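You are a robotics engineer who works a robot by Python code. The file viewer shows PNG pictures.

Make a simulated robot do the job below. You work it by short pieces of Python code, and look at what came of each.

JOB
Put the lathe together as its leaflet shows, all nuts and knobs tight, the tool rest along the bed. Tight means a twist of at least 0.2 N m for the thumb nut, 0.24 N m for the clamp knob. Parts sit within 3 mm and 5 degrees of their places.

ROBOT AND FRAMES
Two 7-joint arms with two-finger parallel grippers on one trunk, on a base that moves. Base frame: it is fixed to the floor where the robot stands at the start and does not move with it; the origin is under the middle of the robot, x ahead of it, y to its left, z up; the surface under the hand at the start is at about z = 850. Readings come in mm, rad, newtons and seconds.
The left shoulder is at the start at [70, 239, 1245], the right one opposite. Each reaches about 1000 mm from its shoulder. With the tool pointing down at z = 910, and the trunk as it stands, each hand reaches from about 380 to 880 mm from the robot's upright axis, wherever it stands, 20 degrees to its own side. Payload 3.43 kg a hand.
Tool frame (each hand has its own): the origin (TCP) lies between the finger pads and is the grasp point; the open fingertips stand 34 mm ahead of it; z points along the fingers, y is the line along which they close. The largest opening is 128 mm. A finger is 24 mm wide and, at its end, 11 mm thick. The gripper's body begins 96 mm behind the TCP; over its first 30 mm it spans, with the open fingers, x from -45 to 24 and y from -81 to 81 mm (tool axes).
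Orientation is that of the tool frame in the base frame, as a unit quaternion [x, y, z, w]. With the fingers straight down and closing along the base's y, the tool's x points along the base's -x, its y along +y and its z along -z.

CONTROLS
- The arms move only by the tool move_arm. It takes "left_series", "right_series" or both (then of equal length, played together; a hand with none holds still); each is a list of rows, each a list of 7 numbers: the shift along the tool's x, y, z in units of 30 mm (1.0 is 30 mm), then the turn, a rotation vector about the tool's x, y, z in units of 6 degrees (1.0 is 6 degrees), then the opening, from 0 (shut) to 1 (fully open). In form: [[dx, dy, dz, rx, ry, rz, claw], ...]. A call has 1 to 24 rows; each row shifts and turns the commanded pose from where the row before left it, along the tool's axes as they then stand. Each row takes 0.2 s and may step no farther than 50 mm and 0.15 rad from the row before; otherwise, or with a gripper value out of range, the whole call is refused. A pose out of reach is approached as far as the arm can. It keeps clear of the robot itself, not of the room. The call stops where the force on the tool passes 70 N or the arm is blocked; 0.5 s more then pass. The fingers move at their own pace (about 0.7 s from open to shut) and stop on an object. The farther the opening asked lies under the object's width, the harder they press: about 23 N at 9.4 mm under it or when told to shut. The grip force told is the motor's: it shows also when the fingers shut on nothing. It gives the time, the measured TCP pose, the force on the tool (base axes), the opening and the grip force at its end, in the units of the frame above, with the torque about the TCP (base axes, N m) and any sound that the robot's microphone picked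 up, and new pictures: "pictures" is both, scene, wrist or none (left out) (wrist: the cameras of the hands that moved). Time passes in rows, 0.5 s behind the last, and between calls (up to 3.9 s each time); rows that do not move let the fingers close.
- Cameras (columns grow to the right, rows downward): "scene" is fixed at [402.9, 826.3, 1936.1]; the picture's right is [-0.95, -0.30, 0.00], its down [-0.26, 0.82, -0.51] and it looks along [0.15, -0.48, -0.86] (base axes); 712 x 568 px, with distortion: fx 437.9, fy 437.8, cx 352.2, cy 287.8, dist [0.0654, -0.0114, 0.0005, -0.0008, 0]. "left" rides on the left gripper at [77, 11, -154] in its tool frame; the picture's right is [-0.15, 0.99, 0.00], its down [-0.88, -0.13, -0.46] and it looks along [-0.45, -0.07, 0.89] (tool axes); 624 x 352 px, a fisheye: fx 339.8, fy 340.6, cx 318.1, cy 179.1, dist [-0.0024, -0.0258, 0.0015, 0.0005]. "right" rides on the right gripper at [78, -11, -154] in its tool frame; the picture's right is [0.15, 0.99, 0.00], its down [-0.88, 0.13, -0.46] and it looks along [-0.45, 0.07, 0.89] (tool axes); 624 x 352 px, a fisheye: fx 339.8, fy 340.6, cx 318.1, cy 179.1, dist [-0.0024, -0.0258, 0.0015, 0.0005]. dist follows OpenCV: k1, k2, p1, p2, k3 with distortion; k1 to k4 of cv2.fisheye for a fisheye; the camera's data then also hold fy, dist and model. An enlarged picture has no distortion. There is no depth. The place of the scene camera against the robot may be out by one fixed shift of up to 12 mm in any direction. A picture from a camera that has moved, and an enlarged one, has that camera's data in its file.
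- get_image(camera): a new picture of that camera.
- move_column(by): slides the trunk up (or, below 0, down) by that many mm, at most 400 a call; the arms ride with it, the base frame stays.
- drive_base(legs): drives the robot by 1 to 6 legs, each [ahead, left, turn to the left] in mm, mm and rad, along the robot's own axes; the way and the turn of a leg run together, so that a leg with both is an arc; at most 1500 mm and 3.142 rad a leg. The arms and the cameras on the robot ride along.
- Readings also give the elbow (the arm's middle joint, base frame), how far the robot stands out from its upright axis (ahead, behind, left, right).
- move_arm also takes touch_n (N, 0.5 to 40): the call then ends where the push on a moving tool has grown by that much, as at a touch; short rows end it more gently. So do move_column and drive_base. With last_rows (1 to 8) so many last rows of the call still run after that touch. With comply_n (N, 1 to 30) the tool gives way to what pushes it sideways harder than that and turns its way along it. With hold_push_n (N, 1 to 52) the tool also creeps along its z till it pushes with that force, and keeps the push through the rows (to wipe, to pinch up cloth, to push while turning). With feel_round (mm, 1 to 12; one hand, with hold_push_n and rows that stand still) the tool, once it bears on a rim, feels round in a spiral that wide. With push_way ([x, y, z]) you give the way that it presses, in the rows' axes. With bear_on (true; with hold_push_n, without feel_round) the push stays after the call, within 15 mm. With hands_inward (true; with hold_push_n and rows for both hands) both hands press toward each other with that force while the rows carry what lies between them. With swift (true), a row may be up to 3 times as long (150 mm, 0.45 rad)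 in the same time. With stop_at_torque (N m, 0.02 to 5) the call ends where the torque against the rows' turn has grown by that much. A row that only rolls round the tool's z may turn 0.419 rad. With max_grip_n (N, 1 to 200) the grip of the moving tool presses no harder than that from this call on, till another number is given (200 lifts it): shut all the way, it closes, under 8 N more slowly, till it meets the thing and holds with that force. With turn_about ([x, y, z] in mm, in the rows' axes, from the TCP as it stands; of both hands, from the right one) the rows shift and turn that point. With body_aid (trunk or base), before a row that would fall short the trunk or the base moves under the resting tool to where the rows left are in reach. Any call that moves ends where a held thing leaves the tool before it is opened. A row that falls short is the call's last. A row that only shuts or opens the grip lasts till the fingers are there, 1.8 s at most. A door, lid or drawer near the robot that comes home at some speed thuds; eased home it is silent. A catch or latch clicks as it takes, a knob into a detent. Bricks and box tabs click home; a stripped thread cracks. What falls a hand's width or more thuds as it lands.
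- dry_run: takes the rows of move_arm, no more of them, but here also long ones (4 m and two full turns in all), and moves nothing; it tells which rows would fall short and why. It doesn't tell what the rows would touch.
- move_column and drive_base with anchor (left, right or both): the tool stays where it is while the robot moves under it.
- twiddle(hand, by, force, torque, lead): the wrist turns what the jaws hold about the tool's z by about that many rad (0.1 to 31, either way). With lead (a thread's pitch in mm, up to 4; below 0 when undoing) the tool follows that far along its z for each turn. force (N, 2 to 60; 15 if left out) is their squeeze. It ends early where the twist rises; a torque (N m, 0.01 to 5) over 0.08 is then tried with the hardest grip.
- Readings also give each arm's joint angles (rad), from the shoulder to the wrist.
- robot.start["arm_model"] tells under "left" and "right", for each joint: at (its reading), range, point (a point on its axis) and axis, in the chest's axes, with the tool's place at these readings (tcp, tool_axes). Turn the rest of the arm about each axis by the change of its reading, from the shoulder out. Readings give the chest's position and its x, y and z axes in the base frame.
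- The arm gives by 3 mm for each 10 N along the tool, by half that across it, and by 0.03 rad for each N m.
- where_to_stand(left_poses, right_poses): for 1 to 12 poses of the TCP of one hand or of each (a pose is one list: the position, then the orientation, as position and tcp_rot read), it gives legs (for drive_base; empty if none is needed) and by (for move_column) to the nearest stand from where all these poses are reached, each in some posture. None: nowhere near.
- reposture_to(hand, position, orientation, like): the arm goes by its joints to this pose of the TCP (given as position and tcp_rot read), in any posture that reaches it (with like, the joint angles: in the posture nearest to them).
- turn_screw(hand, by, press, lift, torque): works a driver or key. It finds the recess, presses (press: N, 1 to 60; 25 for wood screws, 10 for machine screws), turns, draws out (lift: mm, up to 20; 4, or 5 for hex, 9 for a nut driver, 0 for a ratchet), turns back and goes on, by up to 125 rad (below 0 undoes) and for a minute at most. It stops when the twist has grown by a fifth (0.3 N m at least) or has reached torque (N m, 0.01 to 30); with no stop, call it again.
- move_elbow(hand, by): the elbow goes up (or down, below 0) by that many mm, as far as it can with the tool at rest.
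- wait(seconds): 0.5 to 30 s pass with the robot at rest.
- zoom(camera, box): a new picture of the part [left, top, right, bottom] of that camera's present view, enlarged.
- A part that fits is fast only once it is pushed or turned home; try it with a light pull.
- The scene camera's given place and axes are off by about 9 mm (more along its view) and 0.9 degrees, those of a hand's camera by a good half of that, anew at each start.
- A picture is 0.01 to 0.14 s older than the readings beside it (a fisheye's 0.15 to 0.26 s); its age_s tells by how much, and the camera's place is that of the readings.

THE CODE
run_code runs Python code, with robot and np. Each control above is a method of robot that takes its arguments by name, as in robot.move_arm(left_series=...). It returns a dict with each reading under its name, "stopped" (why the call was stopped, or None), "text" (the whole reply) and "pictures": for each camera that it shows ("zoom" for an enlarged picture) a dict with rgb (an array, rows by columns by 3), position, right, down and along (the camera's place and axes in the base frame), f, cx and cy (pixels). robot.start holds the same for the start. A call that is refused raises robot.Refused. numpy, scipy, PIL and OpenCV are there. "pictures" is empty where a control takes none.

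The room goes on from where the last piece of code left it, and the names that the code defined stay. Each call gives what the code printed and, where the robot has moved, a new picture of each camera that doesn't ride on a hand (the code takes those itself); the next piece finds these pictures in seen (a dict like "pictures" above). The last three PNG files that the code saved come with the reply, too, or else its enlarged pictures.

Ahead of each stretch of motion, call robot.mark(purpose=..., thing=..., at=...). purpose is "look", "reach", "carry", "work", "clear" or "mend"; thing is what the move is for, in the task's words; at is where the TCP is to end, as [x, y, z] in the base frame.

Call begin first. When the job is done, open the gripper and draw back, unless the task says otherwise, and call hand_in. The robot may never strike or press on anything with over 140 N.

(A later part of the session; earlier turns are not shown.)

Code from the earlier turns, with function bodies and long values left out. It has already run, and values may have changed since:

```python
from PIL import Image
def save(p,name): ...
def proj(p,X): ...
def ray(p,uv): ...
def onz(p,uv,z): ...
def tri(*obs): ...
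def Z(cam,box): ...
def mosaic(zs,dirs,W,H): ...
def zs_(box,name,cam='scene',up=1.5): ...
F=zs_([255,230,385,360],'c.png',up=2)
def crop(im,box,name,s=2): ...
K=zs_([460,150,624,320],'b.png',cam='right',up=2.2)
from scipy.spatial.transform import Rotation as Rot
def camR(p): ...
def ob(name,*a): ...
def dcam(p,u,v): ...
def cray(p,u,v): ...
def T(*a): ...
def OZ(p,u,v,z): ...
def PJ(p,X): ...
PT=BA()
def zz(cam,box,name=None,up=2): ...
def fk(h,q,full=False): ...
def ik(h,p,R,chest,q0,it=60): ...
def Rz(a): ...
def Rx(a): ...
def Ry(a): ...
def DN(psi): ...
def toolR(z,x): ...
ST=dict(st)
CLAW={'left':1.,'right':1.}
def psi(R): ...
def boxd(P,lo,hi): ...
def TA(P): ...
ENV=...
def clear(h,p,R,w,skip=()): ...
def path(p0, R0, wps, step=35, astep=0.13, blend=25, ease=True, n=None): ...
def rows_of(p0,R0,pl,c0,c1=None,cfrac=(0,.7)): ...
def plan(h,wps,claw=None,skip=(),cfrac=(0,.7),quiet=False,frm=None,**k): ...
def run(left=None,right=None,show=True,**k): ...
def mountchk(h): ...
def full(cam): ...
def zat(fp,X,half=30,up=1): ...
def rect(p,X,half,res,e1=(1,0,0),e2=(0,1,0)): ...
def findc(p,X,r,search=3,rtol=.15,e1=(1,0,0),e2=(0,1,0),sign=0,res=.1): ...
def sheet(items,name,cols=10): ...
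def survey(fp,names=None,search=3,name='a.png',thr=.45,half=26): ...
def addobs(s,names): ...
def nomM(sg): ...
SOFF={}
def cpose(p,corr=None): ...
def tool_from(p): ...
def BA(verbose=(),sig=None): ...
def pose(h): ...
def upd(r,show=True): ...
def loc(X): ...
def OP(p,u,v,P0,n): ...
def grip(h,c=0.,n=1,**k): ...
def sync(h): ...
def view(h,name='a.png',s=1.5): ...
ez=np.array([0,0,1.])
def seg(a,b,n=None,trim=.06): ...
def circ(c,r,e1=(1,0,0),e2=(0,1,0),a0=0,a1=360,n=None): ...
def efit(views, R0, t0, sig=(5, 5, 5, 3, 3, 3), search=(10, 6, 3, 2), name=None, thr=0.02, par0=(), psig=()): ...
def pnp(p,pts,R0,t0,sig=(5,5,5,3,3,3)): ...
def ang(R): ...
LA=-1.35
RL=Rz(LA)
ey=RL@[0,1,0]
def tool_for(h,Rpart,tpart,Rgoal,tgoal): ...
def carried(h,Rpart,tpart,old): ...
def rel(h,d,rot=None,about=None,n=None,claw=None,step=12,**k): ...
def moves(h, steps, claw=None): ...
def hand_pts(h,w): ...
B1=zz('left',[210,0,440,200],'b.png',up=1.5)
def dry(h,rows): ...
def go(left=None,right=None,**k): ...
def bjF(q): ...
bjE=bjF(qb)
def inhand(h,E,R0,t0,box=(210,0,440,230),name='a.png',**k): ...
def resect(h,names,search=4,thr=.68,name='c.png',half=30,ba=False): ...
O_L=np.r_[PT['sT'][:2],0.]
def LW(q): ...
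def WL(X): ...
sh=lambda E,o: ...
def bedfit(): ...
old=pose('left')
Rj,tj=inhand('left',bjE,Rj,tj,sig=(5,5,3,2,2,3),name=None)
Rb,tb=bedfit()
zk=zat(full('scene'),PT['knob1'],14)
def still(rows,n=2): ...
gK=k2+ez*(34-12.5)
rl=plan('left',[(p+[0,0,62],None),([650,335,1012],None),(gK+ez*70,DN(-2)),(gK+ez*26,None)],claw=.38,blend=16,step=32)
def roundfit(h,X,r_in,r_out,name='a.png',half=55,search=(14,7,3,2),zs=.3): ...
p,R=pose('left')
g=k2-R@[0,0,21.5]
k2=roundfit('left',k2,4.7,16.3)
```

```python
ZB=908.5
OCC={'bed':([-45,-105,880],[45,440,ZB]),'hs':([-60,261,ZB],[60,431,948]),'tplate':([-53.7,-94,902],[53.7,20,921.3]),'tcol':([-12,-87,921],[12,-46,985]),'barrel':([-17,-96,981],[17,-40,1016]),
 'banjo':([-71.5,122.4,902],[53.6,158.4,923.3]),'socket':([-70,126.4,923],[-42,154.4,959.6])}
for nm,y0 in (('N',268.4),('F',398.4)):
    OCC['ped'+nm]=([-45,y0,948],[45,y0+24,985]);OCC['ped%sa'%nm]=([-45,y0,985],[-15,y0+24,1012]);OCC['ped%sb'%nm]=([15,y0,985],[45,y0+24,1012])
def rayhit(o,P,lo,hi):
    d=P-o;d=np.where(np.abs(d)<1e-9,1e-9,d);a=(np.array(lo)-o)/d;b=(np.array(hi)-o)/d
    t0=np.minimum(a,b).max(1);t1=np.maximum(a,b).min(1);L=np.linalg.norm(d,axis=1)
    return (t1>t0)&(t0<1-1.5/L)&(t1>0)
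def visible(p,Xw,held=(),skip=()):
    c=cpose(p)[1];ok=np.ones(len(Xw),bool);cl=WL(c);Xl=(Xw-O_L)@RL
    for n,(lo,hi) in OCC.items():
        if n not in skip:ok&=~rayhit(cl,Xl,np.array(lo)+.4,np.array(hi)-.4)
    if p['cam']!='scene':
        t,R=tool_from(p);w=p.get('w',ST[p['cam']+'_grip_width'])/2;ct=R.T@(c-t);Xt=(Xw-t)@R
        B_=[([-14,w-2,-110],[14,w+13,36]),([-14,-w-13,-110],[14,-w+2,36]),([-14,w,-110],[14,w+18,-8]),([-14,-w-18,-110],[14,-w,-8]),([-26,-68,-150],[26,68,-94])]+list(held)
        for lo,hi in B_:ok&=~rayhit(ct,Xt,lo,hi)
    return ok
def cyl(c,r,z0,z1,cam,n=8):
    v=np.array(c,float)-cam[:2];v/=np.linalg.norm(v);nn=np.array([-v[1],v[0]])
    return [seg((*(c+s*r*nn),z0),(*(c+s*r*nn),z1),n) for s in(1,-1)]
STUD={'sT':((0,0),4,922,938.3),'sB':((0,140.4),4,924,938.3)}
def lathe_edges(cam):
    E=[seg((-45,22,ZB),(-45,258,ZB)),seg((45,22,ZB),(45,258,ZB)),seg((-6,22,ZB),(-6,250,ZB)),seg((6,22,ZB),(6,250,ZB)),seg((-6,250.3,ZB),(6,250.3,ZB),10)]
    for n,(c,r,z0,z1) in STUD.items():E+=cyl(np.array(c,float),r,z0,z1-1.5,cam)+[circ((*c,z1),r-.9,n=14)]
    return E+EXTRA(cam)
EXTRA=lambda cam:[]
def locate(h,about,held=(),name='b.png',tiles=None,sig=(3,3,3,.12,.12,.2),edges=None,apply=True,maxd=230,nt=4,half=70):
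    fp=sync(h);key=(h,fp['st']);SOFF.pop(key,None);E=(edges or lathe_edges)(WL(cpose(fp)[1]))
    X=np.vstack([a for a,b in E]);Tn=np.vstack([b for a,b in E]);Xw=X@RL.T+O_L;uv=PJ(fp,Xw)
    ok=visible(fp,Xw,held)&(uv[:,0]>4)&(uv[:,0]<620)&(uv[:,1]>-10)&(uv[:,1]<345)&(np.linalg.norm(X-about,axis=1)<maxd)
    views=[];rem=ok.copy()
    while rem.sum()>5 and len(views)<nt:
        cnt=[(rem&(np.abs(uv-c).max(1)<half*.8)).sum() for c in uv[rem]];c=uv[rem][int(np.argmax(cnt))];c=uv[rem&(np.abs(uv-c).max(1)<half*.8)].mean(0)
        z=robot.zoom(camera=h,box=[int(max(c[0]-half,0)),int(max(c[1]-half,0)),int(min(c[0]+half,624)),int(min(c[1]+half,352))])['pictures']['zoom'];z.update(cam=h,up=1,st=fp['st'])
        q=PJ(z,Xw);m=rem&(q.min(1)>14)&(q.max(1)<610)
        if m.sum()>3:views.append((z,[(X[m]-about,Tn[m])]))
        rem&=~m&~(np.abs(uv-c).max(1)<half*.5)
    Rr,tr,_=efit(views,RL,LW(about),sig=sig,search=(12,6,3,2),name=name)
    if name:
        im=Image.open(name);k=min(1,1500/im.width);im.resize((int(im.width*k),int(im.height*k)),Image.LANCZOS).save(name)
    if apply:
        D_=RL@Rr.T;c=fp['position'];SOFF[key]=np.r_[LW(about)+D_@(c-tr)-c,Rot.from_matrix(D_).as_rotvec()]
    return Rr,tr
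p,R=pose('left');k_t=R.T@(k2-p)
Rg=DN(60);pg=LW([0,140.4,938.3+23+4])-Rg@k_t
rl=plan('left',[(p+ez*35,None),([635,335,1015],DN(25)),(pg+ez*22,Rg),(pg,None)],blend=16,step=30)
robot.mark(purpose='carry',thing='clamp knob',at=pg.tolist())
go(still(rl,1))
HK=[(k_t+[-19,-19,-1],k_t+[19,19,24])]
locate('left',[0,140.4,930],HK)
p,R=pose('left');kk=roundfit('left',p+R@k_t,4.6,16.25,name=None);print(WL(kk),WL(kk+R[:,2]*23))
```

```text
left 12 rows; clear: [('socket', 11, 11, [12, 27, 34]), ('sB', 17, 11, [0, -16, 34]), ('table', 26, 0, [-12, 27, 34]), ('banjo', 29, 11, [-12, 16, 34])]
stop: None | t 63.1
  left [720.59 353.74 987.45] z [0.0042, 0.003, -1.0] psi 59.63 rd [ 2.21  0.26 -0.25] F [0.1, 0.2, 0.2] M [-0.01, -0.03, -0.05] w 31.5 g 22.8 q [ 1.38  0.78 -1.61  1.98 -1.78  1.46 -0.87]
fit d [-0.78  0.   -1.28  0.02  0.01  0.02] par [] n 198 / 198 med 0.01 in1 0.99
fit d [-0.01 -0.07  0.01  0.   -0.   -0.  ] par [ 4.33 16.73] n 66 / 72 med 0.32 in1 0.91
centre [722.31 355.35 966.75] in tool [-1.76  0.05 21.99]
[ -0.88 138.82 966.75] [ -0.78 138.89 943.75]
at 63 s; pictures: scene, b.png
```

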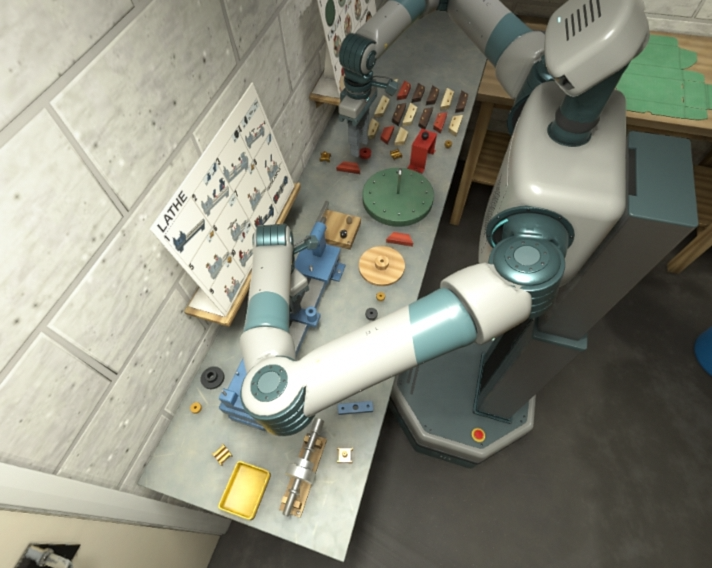

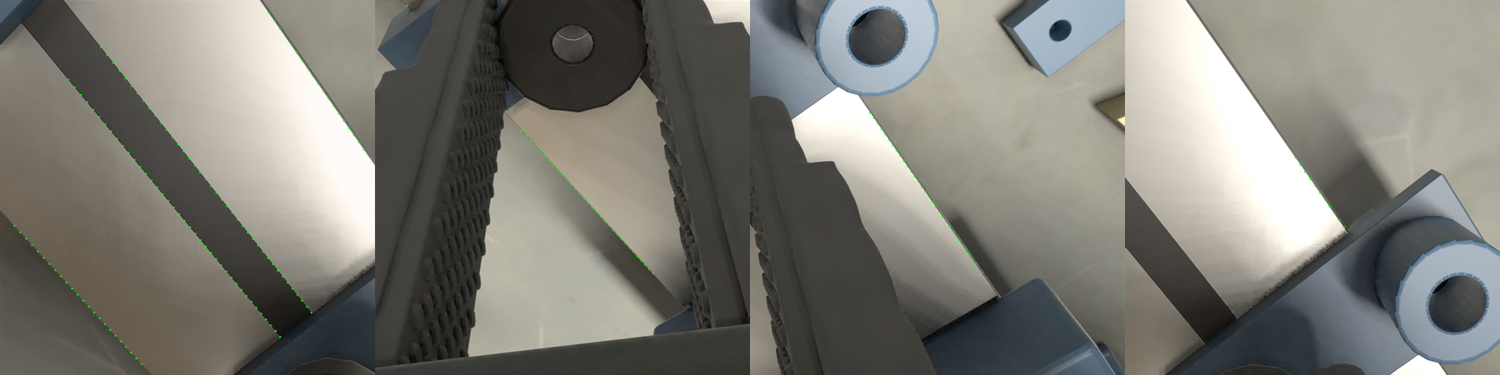

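```python
def EXTRA(cam):
    y=140.4;z=923.3
    return [seg((-71,y-17.9,z),(53,y-17.9,z)),seg((-71,y+17.9,z),(53,y+17.9,z)),circ((-56,y,z+36.3),6.43,n=24),seg((-71.5,y-18,z),(-71.5,y+18,z))]
locate('left',[0,140.4,930],HK)
p,R=pose('left');kk=roundfit('left',p+R@k_t,4.4,16.6,name='a.png');print(WL(kk),WL(kk+R[:,2]*23))
```

```text
fit d [-0.83  0.4  -1.32 -0.03 -0.09  0.01] par [] n 260 / 260 med 0.22 in1 0.98
fit d [-0.11 -0.07  0.   -0.    0.   -0.  ] par [ 4.32 16.74] n 66 / 72 med 0.37 in1 0.86
centre [722.41 354.92 966.78] in tool [-1.77  0.05 22.  ]
[ -0.77 138.4  966.78] [ -0.71 138.49 943.78]
at 63 s; pictures: b.png, a.png
```

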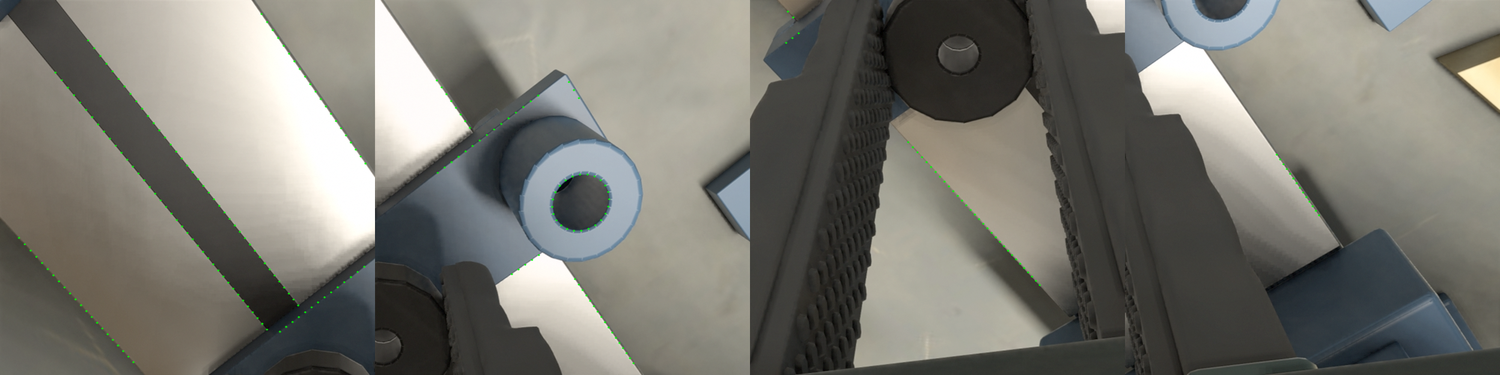

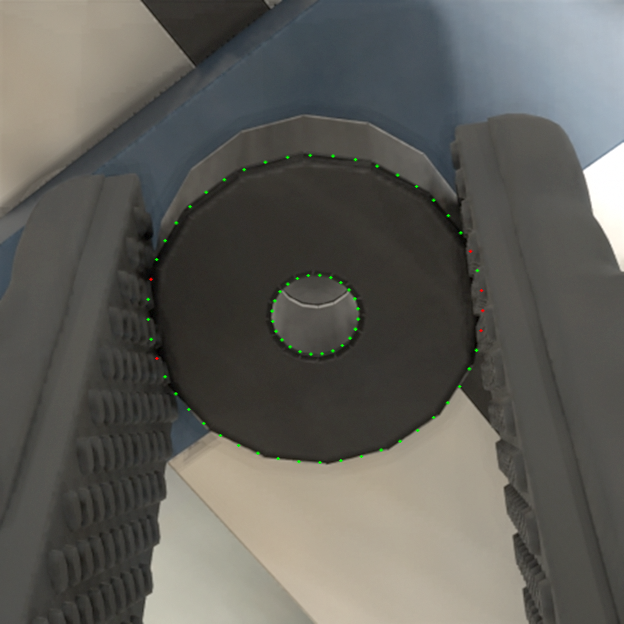

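```python
robot.mark(purpose='work',thing='clamp knob',at=(pose('left')[0]-ez*12).tolist())
run(left=moves('left',[RL@[.55,1.5,-1.5],[0,0,-2]]),show=False)
r=run(left=[[0,0,0,0,0,0,0.]]*4,hold_push_n=8,feel_round=3)
locate('left',[0,140.4,930],HK,name=None,nt=3)
p,R=pose('left');kk=roundfit('left',p+R@k_t,4.4,16.6,name='a.png');print(WL(kk),WL(kk+R[:,2]*23))
```

```text
stop: stopped in row 4 (left hand): it sank and bears again, or is held from two sides; the commanded pose is now the measured one | t 70.7
  left [722.34 355.27 973.95] z [0.01, -0.0039, -0.9999] psi 58.46 rd [-0.04 -0.27  0.05] F [3.6, -2.2, -1.6] M [0.03, -0.03, 0.01] w 31.0 g 22.7 q [ 1.35  0.78 -1.62  1.98 -1.8   1.44 -0.9 ]
   left_mean force: [-1.3, 0.28, 6.66] / right_mean force: [-0.06, -0.02, -0.03] / the left tool went since the first touch: [-0.2, 0.2, -0.3]
fit d [ 0.61  0.66 -0.61 -0.08 -0.08  0.15] par [] n 237 / 237 med 0.24 in1 0.95
fit d [-0.06 -0.07  0.   -0.    0.   -0.  ] par [ 4.38 16.74] n 69 / 72 med 0.40 in1 0.91
centre [722.81 355.84 952.56] in tool [-1.57 -0.02 22.  ]
[ -0.39 139.33 952.56] [ -0.19 139.27 929.56]
at 71 s; pictures: scene, a.png
```

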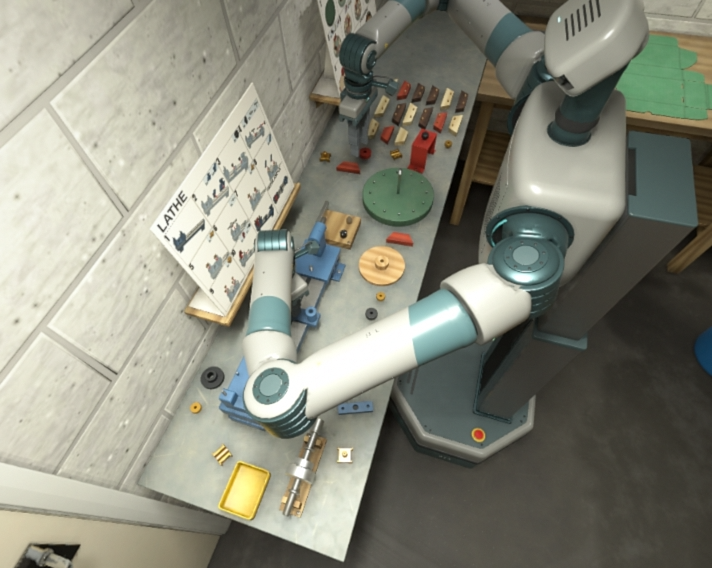

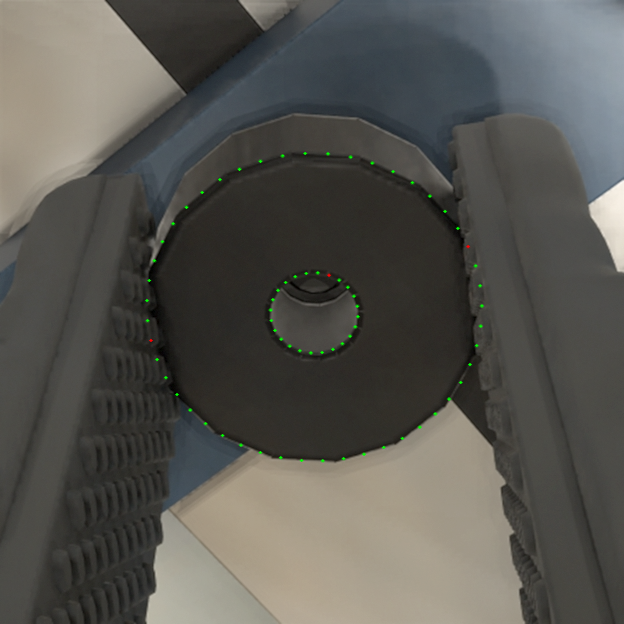

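```python
k_t=np.array([-1.6,0,22.]);p0,R0_=pose('left')
try:
    r=run(left=[[0,0,0,0,0,3.75,0.]]*4,hold_push_n=5,turn_about=[-1.6,0,22])
except robot.Refused as e:
    print(e)
    r=run(left=[[0,0,0,0,0,1.36,0.]]*11,hold_push_n=5,turn_about=[-1.6,0,22])
p,R=pose('left');kk=roundfit('left',p+R@k_t,4.4,16.6,name='a.png');print(WL(kk))
```

```text
stop: None | t 72.5
  left [721.88 358.18 973.97] z [0.0074, -0.0052, -1.0] psi -31.67 rd [ 0.82  0.12 -1.27] F [1.4, -0.1, 3.7] M [-0.01, 0.01, 0.04] w 31.0 g 23.0 q [ 1.41  0.78 -1.7   1.98 -1.78  1.39 -2.47]
fit d [-0.11  0.08  0.    0.   -0.    0.  ] par [ 4.34 16.75] n 72 / 72 med 0.47 in1 0.88
centre [723.49 357.2  951.99] in tool [-1.69  0.03 22.  ]
[  0.26 140.71 951.99]
at 72 s; pictures: scene, a.png
```

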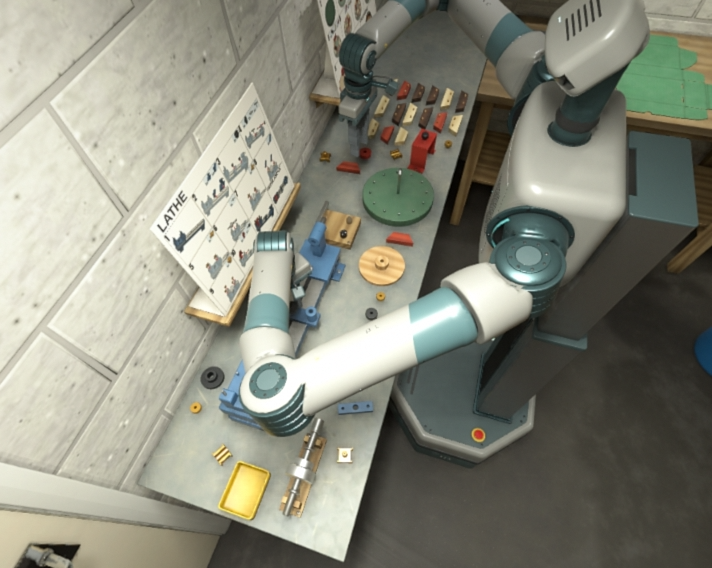

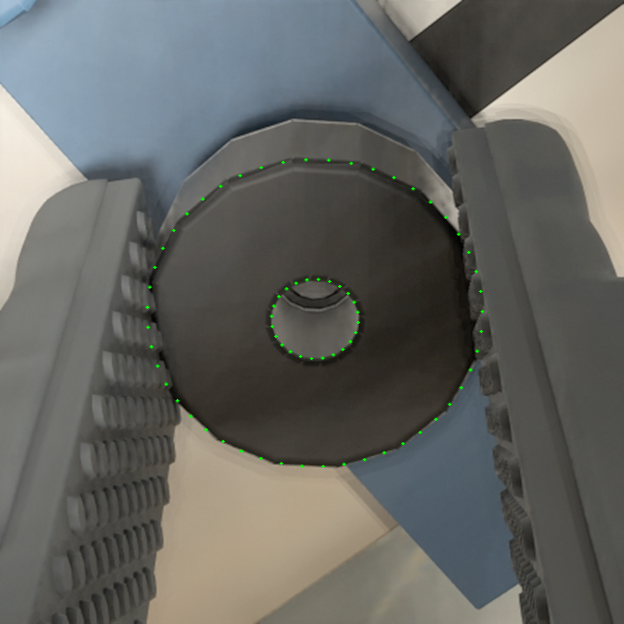

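```python
c=42/128
run(left=[[0,0,0,0,0,0,c],[-1.65/30,0,-1/30,0,0,0,c]]+[[0,0,0,0,0,-3.9,c]]*3,show=False)
def twid(h,by,torque,lead,force=15):
    r=robot.twiddle(hand=h,by=by,force=force,torque=torque,lead=lead);upd(r,[h]);CLAW[h]=min(1,ST[h+'_grip_width']/128);return r
p,R=pose('left');kk=roundfit('left',kk,4.4,16.6,name=None);print(psi(R))
r=twid('left',31,.33,1.25)
locate('left',[0,140.4,930],name=None,nt=3,held=[([-19,-19,18],[19,19,46])])
p,R=pose('left');kk=roundfit('left',LW([0,140.4,947]),4.4,16.6,name='a.png',zs=.3)
```

```text
fit d [-0.19 -0.05  0.01 -0.    0.   -0.  ] par [ 4.37 16.78] n 71 / 72 med 0.34 in1 0.90
centre [723.51 355.55 952.  ] in tool [-0.78 -0.64 21.49]
38.70289530489224
stop: None | t 142.0
  left [724.6  358.33 969.99] z [-0.0014, -0.0148, -0.9999] psi -41.26 rd [ 0.   -0.73  0.41] F [0.3, 0.7, 0.3] M [-0.01, -0.01, -0.02] w 51.1 g 0.1 q [ 1.22  0.78 -1.44  1.96 -1.84  1.54 -2.7 ]
   left_mean force: [-0.06, -0.15, -0.22] / right_mean force: [-0.03, 0.07, -0.06] / fingers rolled: 20.246 / strokes: 7
fit d [ 0.55  1.17 -0.75 -0.06  0.    0.14] par [] n 246 / 247 med 0.23 in1 0.97
fit d [-0.05  0.05  0.01  0.   -0.    0.  ] par [ 4.35 16.88] n 71 / 72 med 0.53 in1 0.87
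centre [723.27 355.75 947.01] in tool [-0.15 -1.25 23.75]
at 142 s; pictures: scene, a.png
```

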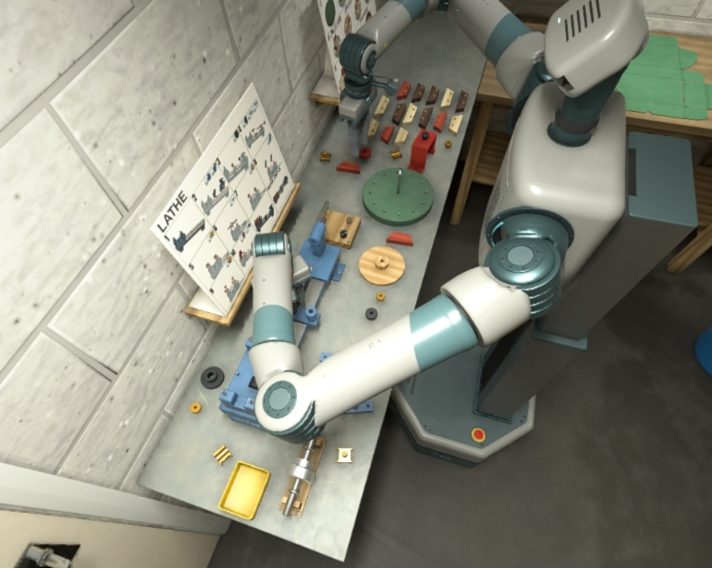

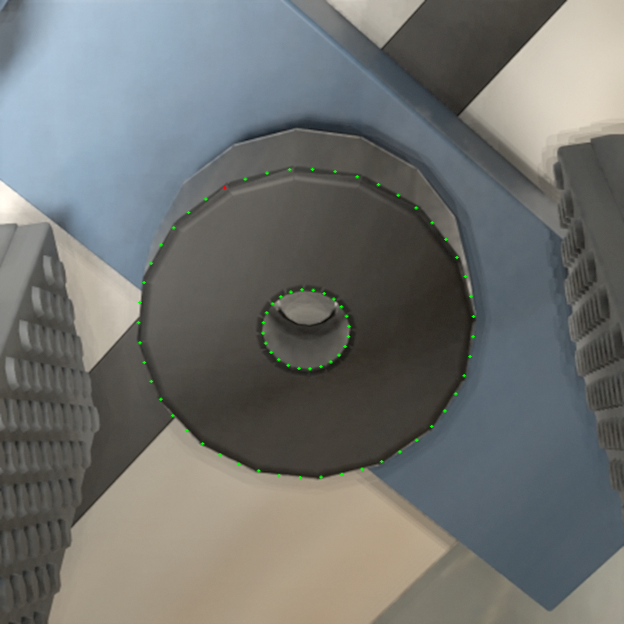

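```python
print(r['text'][-400:])
r=twid('left',15,.33,1.25);print(r['text'][-300:])
```

```text
0.0
right_joint angles: [1.71, 0.923, -1.703, 2.168, -1.518, 1.51, -1.731]
right_elbow: [530.3, -423.5, 1366.3]
trunk travel left (down, up): [-812.0, 128.0]
robot x, y, heading: [179.8, 141.9, -0.001]
stands out: [606.0, 299.0, 591.0, 635.0]
chest position: [185.5, 141.1, 1331.3]
chest axes: [[1.0, -0.0026, -0.0039], [0.0026, 1.0, 0.0002], [0.0039, -0.0002, 1.0]]
fingers rolled: 20.246
strokes: 7
stop: the twist at the wrist rose to the torque asked for | t 180.3
  left [722.66 356.07 968.85] z [-0.0108, -0.0121, -0.9999] psi 70.35 rd [-0.36  0.93  0.95] F [-0.9, -0.1, 0.1] M [-0.02, 0.01, -0.02] w 50.6 g 0.1 q [ 1.08  0.75 -1.24  1.96 -1.9   1.67 -0.78]
   left_mean force: [-0.25, 0.2, -0.13] / right_mean force: [-0.03, 0.04, -0.16] / fingers rolled: 3.508 / strokes: 5
bot x, y, heading: [179.8, 141.9, -0.001]
stands out: [614.0, 299.0, 588.0, 635.0]
chest position: [185.5, 141.0, 1331.3]
chest axes: [[1.0, -0.0026, -0.0039], [0.0026, 1.0, 0.0002], [0.0039, -0.0002, 1.0]]
fingers rolled: 3.508
strokes: 5
stopped: the twist at the wrist rose to the torque asked for
at 180 s; pictures: scene
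```

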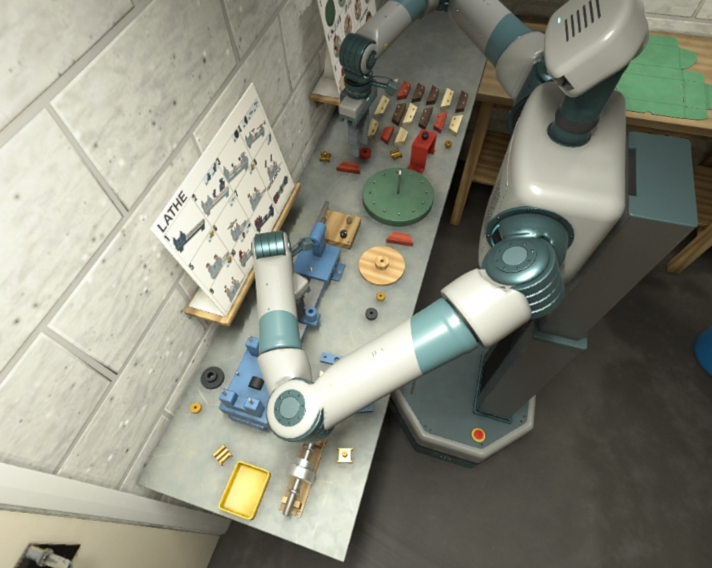

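```python
print(ST['left_elbow'])
ENV['knobB']=([698,356,923],[732,390,948]);ENV.pop('sB');STUD.pop('sB');OCC['knobB']=([-17,123.4,923],[17,157.4,947.3])
k1=PT['knob1'].copy();gK=k1+ez*(34-12.5);p,R=pose('left')
robot.mark(purpose='reach',thing='clamp knob',at=gK.tolist())
rl=plan('left',[(p+[0,0,42],None),([640,315,1010],DN(80)),([580,295,975],DN(90)),(gK+ez*42,None),(gK+ez*20,None)],claw=.38,blend=14,step=32)
go(still(rl,1));print(ST['left_elbow'])
k1=roundfit('left',k1,4.5,16.4)
zk=zat(full('scene'),LW([-10,140,930]),22,up=1);save(zk,'b.png')
```

```text
[549.9, 650.7, 1182.1]
left 11 rows; clear: [('socket', 2, 0, [12, 37, 34]), ('knobB', 4, 0, [12, -25, 34]), ('banjo', 25, 0, [-12, -37, 34]), ('shelf', 26, 0, [-24, -67, -96])]
stop: None | t 183.3
  left [530.2  278.11 915.74] z [0.0037, 0.003, -1.0] psi 90.24 rd [0.2  0.99 0.26] F [0.0, 0.2, 1.0] M [0.01, 0.04, -0.04] w 48.6 g 0.1 q [ 0.89  0.65 -1.44  2.41 -2.17  1.76  0.1 ]
[533.2, 612.9, 1108.1]
fit d [-0.09 -0.14  0.01  0.    0.   -0.  ] par [ 4.84 16.59] n 72 / 72 med 0.50 in1 0.88
centre [528.51 276.65 874.16] in tool [ 1.57  1.85 41.57]
at 183 s; pictures: scene, a.png, b.png
```

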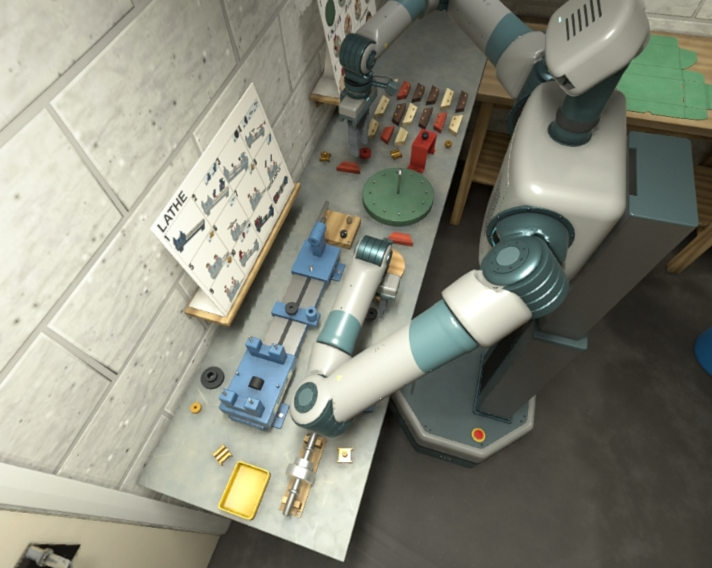

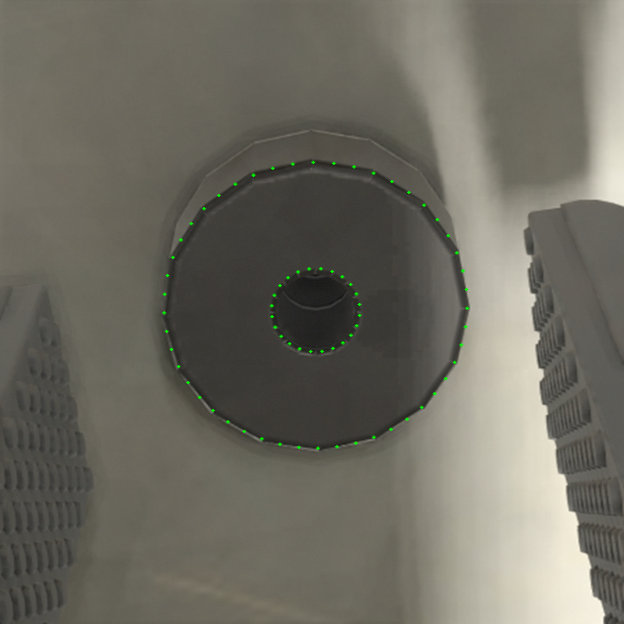

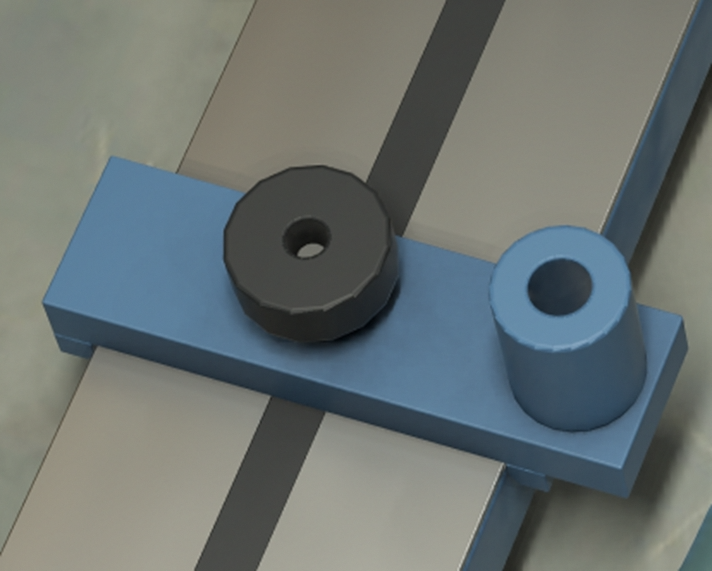

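```python
p,R=pose('left');g=k1-R@[.4,.4,21.5]
go(still(plan('left',[(g+ez*12,None),(g,None)],step=10,blend=4),1),show=False)
k1=roundfit('left',k1,4.7,16.5,name=None)
SC=full('scene');zs1=zat(SC,LW([0,-20,950]),32)
tsS=[seg((53.7,-19.9,0),(-53.7,-19.9,0)),seg((53.7,-19.9,0),(53.7,94,0)),seg((-53.7,-19.9,0),(-53.7,94,0)),circ((0,40.3,77.5),6.4,(1,0,0),(0,0,1),n=24),circ((0,40.3,77.5),17,(1,0,0),(0,0,1))]
Rt,tt,_=efit([(zs1,tsS)],Rz(LA+180),LW([0,0,921.3]),sig=(3,3,.5,.1,.1,1),name='a.png');print(WL(tt),ang(Rz(LA+180).T@Rt))
X=findc(zs1,LW([0,0,938.3]),3.1,2.5)[0];print(WL(X))
grip('left',n=2)
k1=roundfit('left',k1,4.7,16.5,name=None)
```

```text
left 4 rows; clear: [('table', 11, 3, [12, 36, 34])]
fit d [-0.04 -0.14  0.01  0.    0.   -0.  ] par [ 4.88 16.64] n 72 / 72 med 0.57 in1 0.81
centre [529.47 277.51 874.16] in tool [ 0.56  0.   21.52]
fit d [-0.27 -1.44  0.49  0.    0.02 -0.03] par [] n 225 / 227 med 0.28 in1 0.87
[  0.27   1.44 921.79] [ 0.    0.02 -0.03]
[  0.3    0.11 938.3 ]
stop: None | t 186.1
  left [527.3  277.71 895.11] z [0.0009, 0.003, -1.0] psi 90.21 rd [1.3  0.49 0.89] F [-0.6, 0.1, -0.6] M [0.02, 0.0, 0.04] w 32.7 g 22.8 q [ 0.86  0.65 -1.47  2.38 -2.22  1.74  0.08]
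   left_mean force: [-0.35, -0.08, -0.14] / right_mean force: [0.05, -0.31, -0.17]
fit d [ 0.01 -0.11  0.    0.    0.    0.  ] par [ 4.85 16.6 ] n 71 / 72 med 0.58 in1 0.79
centre [527.19 276.7  874.17] in tool [ 1.07  0.13 20.94]
at 186 s; pictures: scene, a.png
```

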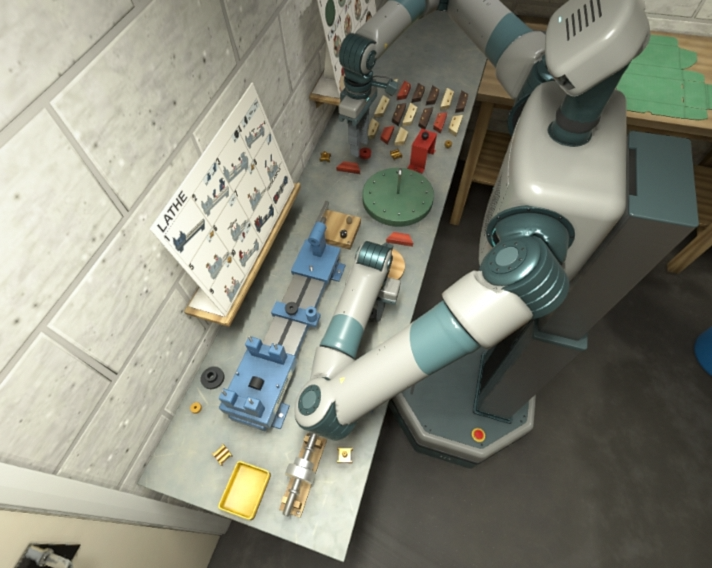

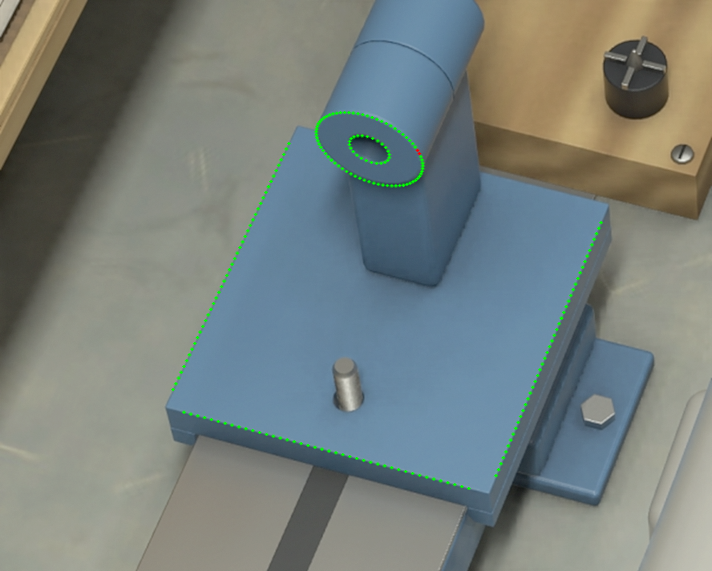

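```python
TSY=.8;TSZ=921.3
def EXTRA(cam):
    y=140.4;z=923.3
    E=[seg((-71,y-17.9,z),(53,y-17.9,z)),seg((-71,y+17.9,z),(53,y+17.9,z)),circ((-56,y,z+36.3),6.43,n=24),seg((-71.5,y-18,z),(-71.5,y+18,z))]
    y=TSY;z=TSZ
    return E+[seg((-53.7,y+19.9,z),(53.7,y+19.9,z)),seg((-53.7,y+19.9,z),(-53.7,y-94,z)),seg((53.7,y+19.9,z),(53.7,y-94,z))]
p,R=pose('left');k_t=np.array([.8,.1,21.3])
Rg=DN(131);pg=LW([0,0,938.3+24+3])-Rg@k_t
rl=plan('left',[(p+[8,0,30],None),([600,262,985],DN(105)),(pg+[-28,8,22],DN(128)),(pg+ez*14,Rg),(pg,None)],blend=12,step=30)
robot.mark(purpose='carry',thing='clamp knob',at=pg.tolist())
go(still(rl,1));print(ST['left_elbow'])
HK=[(k_t+[-19,-19,-1],k_t+[19,19,24])]
locate('left',[0,0,930],HK)
p,R=pose('left');kk=roundfit('left',p+R@k_t,4.5,16.6,name=None);print(WL(kk),WL(kk+R[:,2]*24))
```

```text
left 11 rows; clear: [('barrel', 11, 10, [13, 32, -21]), ('sT', 17, 10, [0, 16, 34]), ('tcol', 21, 10, [12, 28, 9]), ('table', 24, 0, [12, 28, 34])]
stop: None | t 188.8
  left [720.55 216.79 987.7 ] z [0.0049, 0.0006, -1.0] psi 131.00 rd [ 0.25 -0.59 -0.5 ] F [-0.2, -0.1, 0.3] M [0.0, 0.04, 0.04] w 32.7 g 22.8 q [ 1.18  0.46 -1.35  1.9  -1.9   1.72  0.52]
[621.0, 539.5, 1187.8]
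fit d [ 0.6   1.57 -1.01 -0.02  0.02  0.32] par [] n 149 / 152 med 0.25 in1 0.96
fit d [ 0.13 -0.15 -0.   -0.   -0.   -0.  ] par [ 4.26 16.66] n 69 / 72 med 0.37 in1 0.97
centre [720.58 214.42 967.41] in tool [ 1.   0.1 21.3]
[  0.71  -2.11 967.41] [  0.84  -2.08 943.41]
at 189 s; pictures: scene, b.png
```

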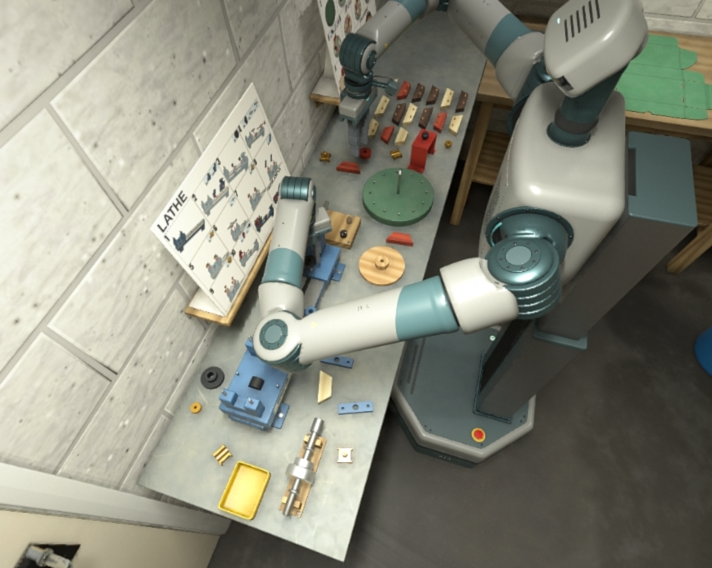

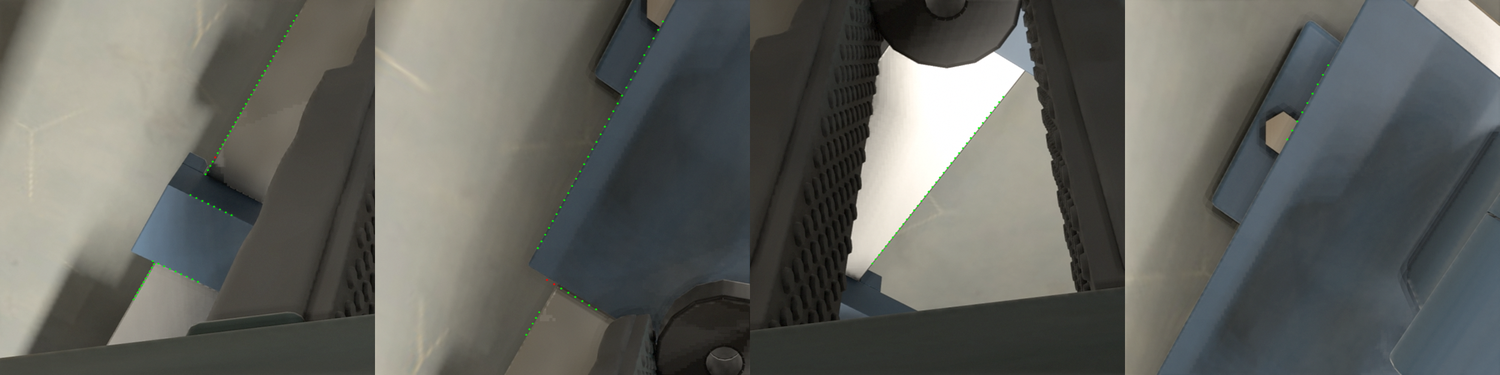

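```python
robot.mark(purpose='work',thing='clamp knob',at=(pose('left')[0]-ez*14).tolist())
z0=pose('left')[0][2]
r=run(left=moves('left',[RL@[-.8,1.8,-1],[0,0,-2]]+[[0,0,-3]]*6),touch_n=6)
print(pose('left')[0][2]-z0)
locate('left',[0,0,930],HK,name=None,nt=3)
p,R=pose('left');kk=roundfit('left',p+R@k_t,4.4,16.6,name='a.png');print(WL(kk),WL(kk+R[:,2]*24))
```

```text
stop: stopped in row 8 (left hand): the force on the tool changed by as much as was asked; the commanded pose now lies on the row's line, as far along as the tool got | t 191.1
  left [720.31 217.22 971.92] z [0.0038, 0.0003, -1.0] psi 130.89 rd [-1.71 -0.02  0.78] F [-1.5, -2.1, 0.0] M [-0.02, -0.01, 0.01] w 32.6 g 23.1 q [ 1.16  0.46 -1.36  1.89 -1.92  1.7   0.52]
-16.7868159647345
fit d [ 1.05  0.47 -0.59  0.06 -0.03  0.14] par [] n 120 / 126 med 0.18 in1 0.98
fit d [ 0.15 -0.19  0.   -0.    0.    0.  ] par [ 4.29 16.67] n 71 / 72 med 0.34 in1 0.96
centre [720.03 215.85 951.22] in tool [ 1.18  0.1  21.3 ]
[  0.13  -0.69 951.22] [  0.21  -0.7  927.22]
at 191 s; pictures: scene, a.png
```

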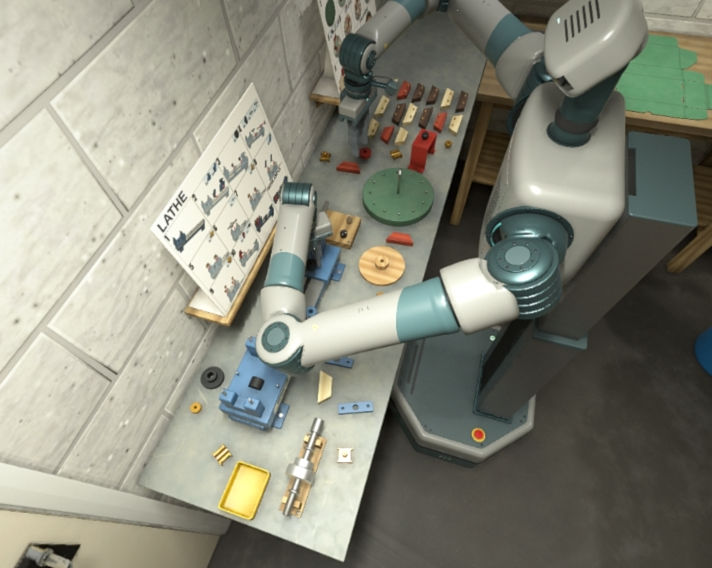

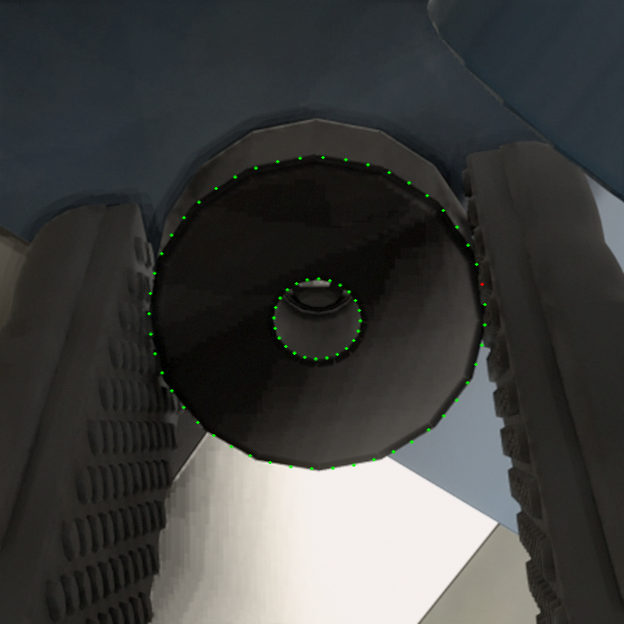

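```python
def qpose(h):return np.array(ST[h+'_position'],float),Rot.from_quat(ST[h+'_tcp_rot']).as_matrix()
def rep(h,tag=''):
    p,R=qpose(h);print(tag,'t',ST['clock'],p,'psi %.1f'%psi(R),'F',ST[h+'_force'],'M',ST[h+'_wrist_torque'],'w',ST[h+'_grip_width'])
def back(h,psi0,c,shift=(0,0,0),dz=0):
    d=(psi0-psi(qpose(h)[1])+180)%360-180;n=max(1,int(np.ceil(abs(d)/23.5)))
    rows=[[0,0,0,0,0,0,c]]+([[*[float(x)/30 for x in shift],0,0,0,c]] if np.any(shift) else [])
    try:return run(**{h:rows+[[0,0,dz/30/n,0,0,-d/6/n,c]]*n},show=False)
    except robot.Refused as e:
        print('refused',str(e)[:80]);return run(**{h:rows+[[0,0,0,0,0,-d/6/n,c]]*n+[[0,0,dz/30,0,0,0,c]]},show=False)
def fwd(h,deg=90,n=4,tq=.14):
    r=run(**{h:[[0,0,0,0,0,0,0.]]+[[0,0,0,0,0,deg/6/n,0.]]*n},stop_at_torque=tq,show=False);return r
r=run(left=[[0,0,0,0,0,3.7,0.]]*4,hold_push_n=5,turn_about=[1.1,0,21],show=False);rep('left','first')
c=41/128
back('left',131,c,shift=(1.1,0,-.8));rep('left','back')
r=fwd('left',89);rep('left',r['stopped'])
back('left',131,c,dz=.31);rep('left','back')
r=fwd('left',89);rep('left',r['stopped'])
p,R=pose('left');kk=roundfit('left',p+R@[0,0,21.5],4.4,16.6,name='a.png')
```

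```text
first t 192.8 [721.3 216.5 971.6] psi 42.6 F [-0.4, -4.2, 4.4] M [0.02, 0.19, 0.02] w 32.6
back t 195.3 [719.9 217.5 970.5] psi 130.6 F [0.0, -0.9, -0.3] M [0.01, -0.02, -0.04] w 40.6
None t 197.1 [720.2 217.1 970.1] psi 41.6 F [-0.1, -2.2, 0.0] M [-0.03, -0.02, 0.05] w 32.7
back t 199.0 [719.2 216.7 970.1] psi 130.8 F [0.9, 0.2, -0.2] M [-0.01, 0.01, 0.02] w 40.8
None t 200.8 [719.6 216.2 969.7] psi 41.6 F [-2.1, -1.2, -0.2] M [-0.01, 0.01, 0.04] w 33.1
fit d [-0.12 -0.11  0.01  0.   -0.    0.  ] par [ 4.42 16.81] n 71 / 72 med 0.31 in1 0.72
centre [719.66 216.2  947.29] in tool [-0.12  0.01 21.49]
at 201 s; pictures: scene, a.png
```

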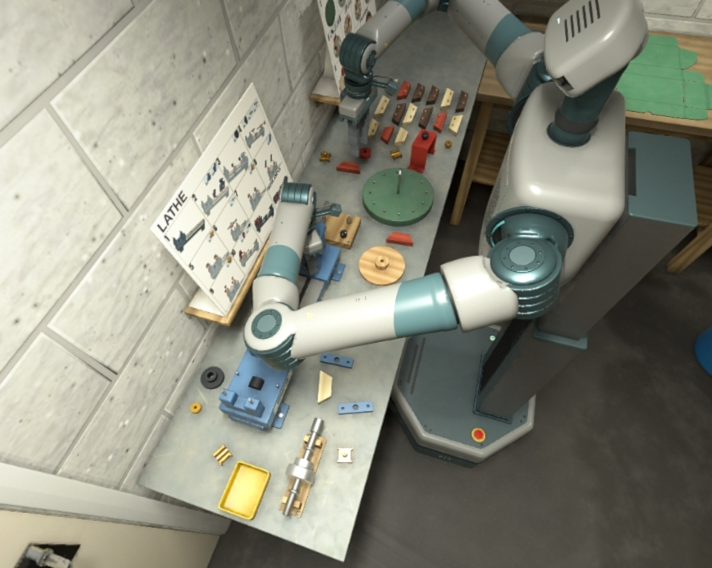

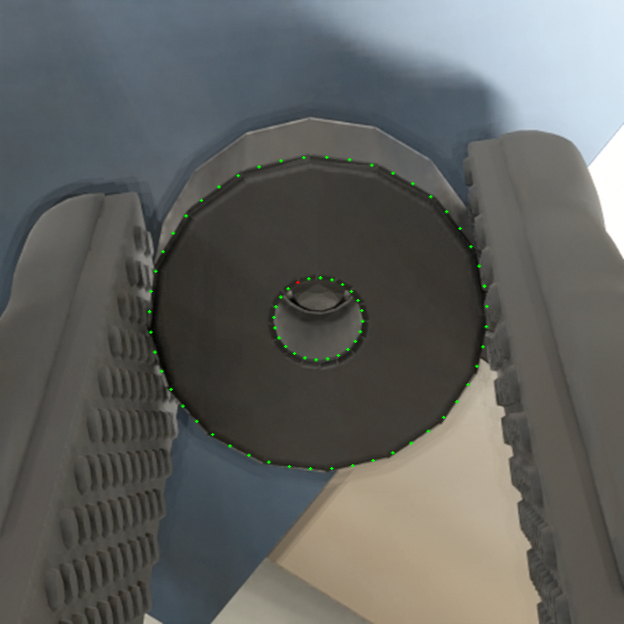

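```python
def rundown(h,psi0,c,deg,done,slow_after,maxn,pitch,tq=.14):
    for i in range(maxn):
        back(h,psi0,c,dz=pitch*deg/360)
        a0=psi(qpose(h)[1]);slow=done+deg>slow_after
        r=fwd(h,deg,n=int(np.ceil(deg/(11 if slow else 23.5))),tq=tq);done+=(a0-psi(qpose(h)[1])+30)%360-30
        F_=np.array(ST[h+'_force'])
        if r['stopped'] or i==maxn-1 or i%4==3 or np.linalg.norm(F_)>8:rep(h,'%d %s'%(done,(r['stopped'] or '')[:70]))
        if r['stopped'] or np.linalg.norm(F_)>12:break
    return done,r
done,r=rundown('left',131,41/128,89,267,1330,17,1.25)
```

```text
623  t 217.1 [719.5 215.5 968.4] psi 42.6 F [-1.5, -4.7, 0.6] M [0.0, 0.0, -0.01] w 32.9
979  t 232.8 [720.9 216.3 967.8] psi 42.3 F [-1.3, -4.5, -0.4] M [-0.04, 0.18, 0.06] w 33.1
1333  t 249.9 [719.3 217.1 964.4] psi 42.1 F [-2.5, -4.2, -0.3] M [-0.03, -0.02, 0.03] w 32.5
1448 stopped in row 6 (left hand): the torque grew by the amount asked; the t 258.4 [720.  217.5 964.9] psi 106.3 F [-1.0, 0.6, -0.1] M [0.01, 0.06, -0.07] w 31.2
at 258 s; pictures: scene
```

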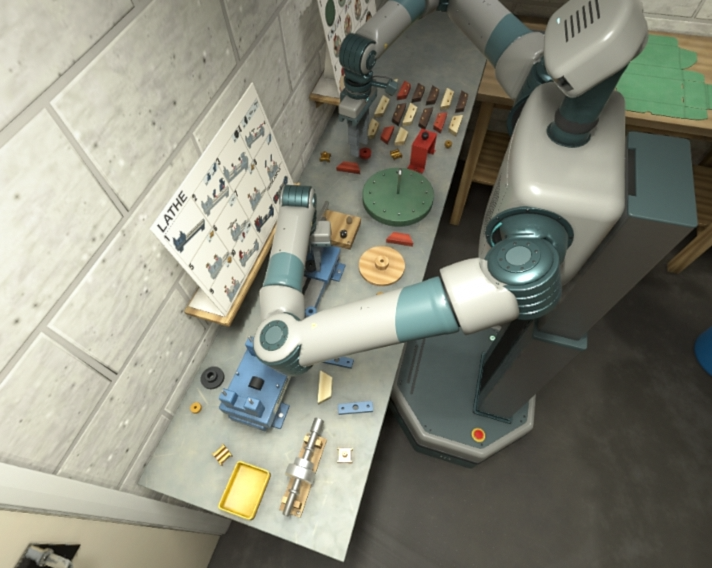

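```python
a0=psi(qpose('left')[1])
r=run(left=[[0,0,0,0,0,2.5/6,0.]]*20,stop_at_torque=.36,show=False);rep('left',r['stopped']);print(a0-psi(qpose('left')[1]))
```

```text
stopped in row 11 (left hand): the torque grew by the amount asked; the commanded pose is now the measured one t 262.4 [720.4 216.5 964.7] psi 82.6 F [1.5, 0.1, -0.2] M [0.01, 0.0, -0.18] w 30.5
23.640599830658743
at 262 s; pictures: scene
```

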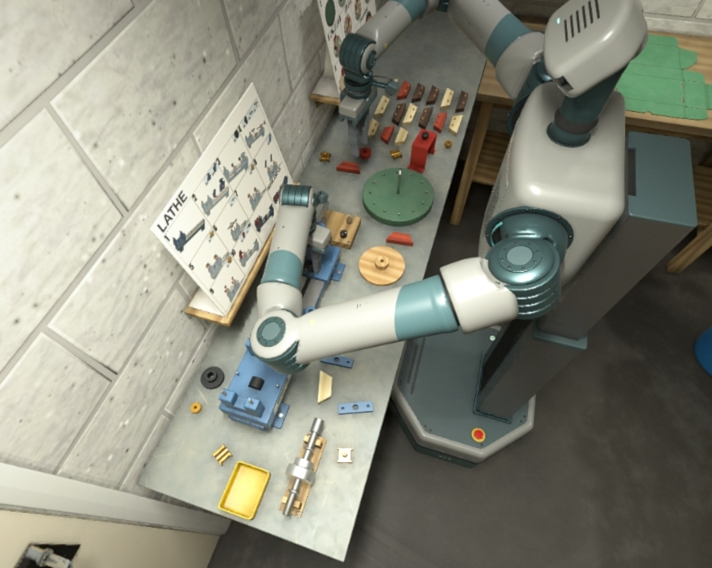

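```python
def snug(h,target,maxdeg=30,first=2.5):
    d=first;tot=0
    while tot<maxdeg:
        r=run(**{h:[[0,0,0,0,0,d/6,0.],[0,0,0,0,0,0,0.]]},show=False);tot+=d;m=ST[h+'_wrist_torque'][2];print('  +%.1f deg: Mz %.2f psi %.1f w %.1f'%(tot,m,psi(qpose(h)[1]),ST[h+'_grip_width']))
        if m>=target:break
        d=float(np.clip((target+.03-m)/.06,1,4))
    return m
snug('left',.31)
```

```text
+2.5 deg: Mz 0.39 psi 81.6 w 30.5
at 263 s; pictures: scene
```

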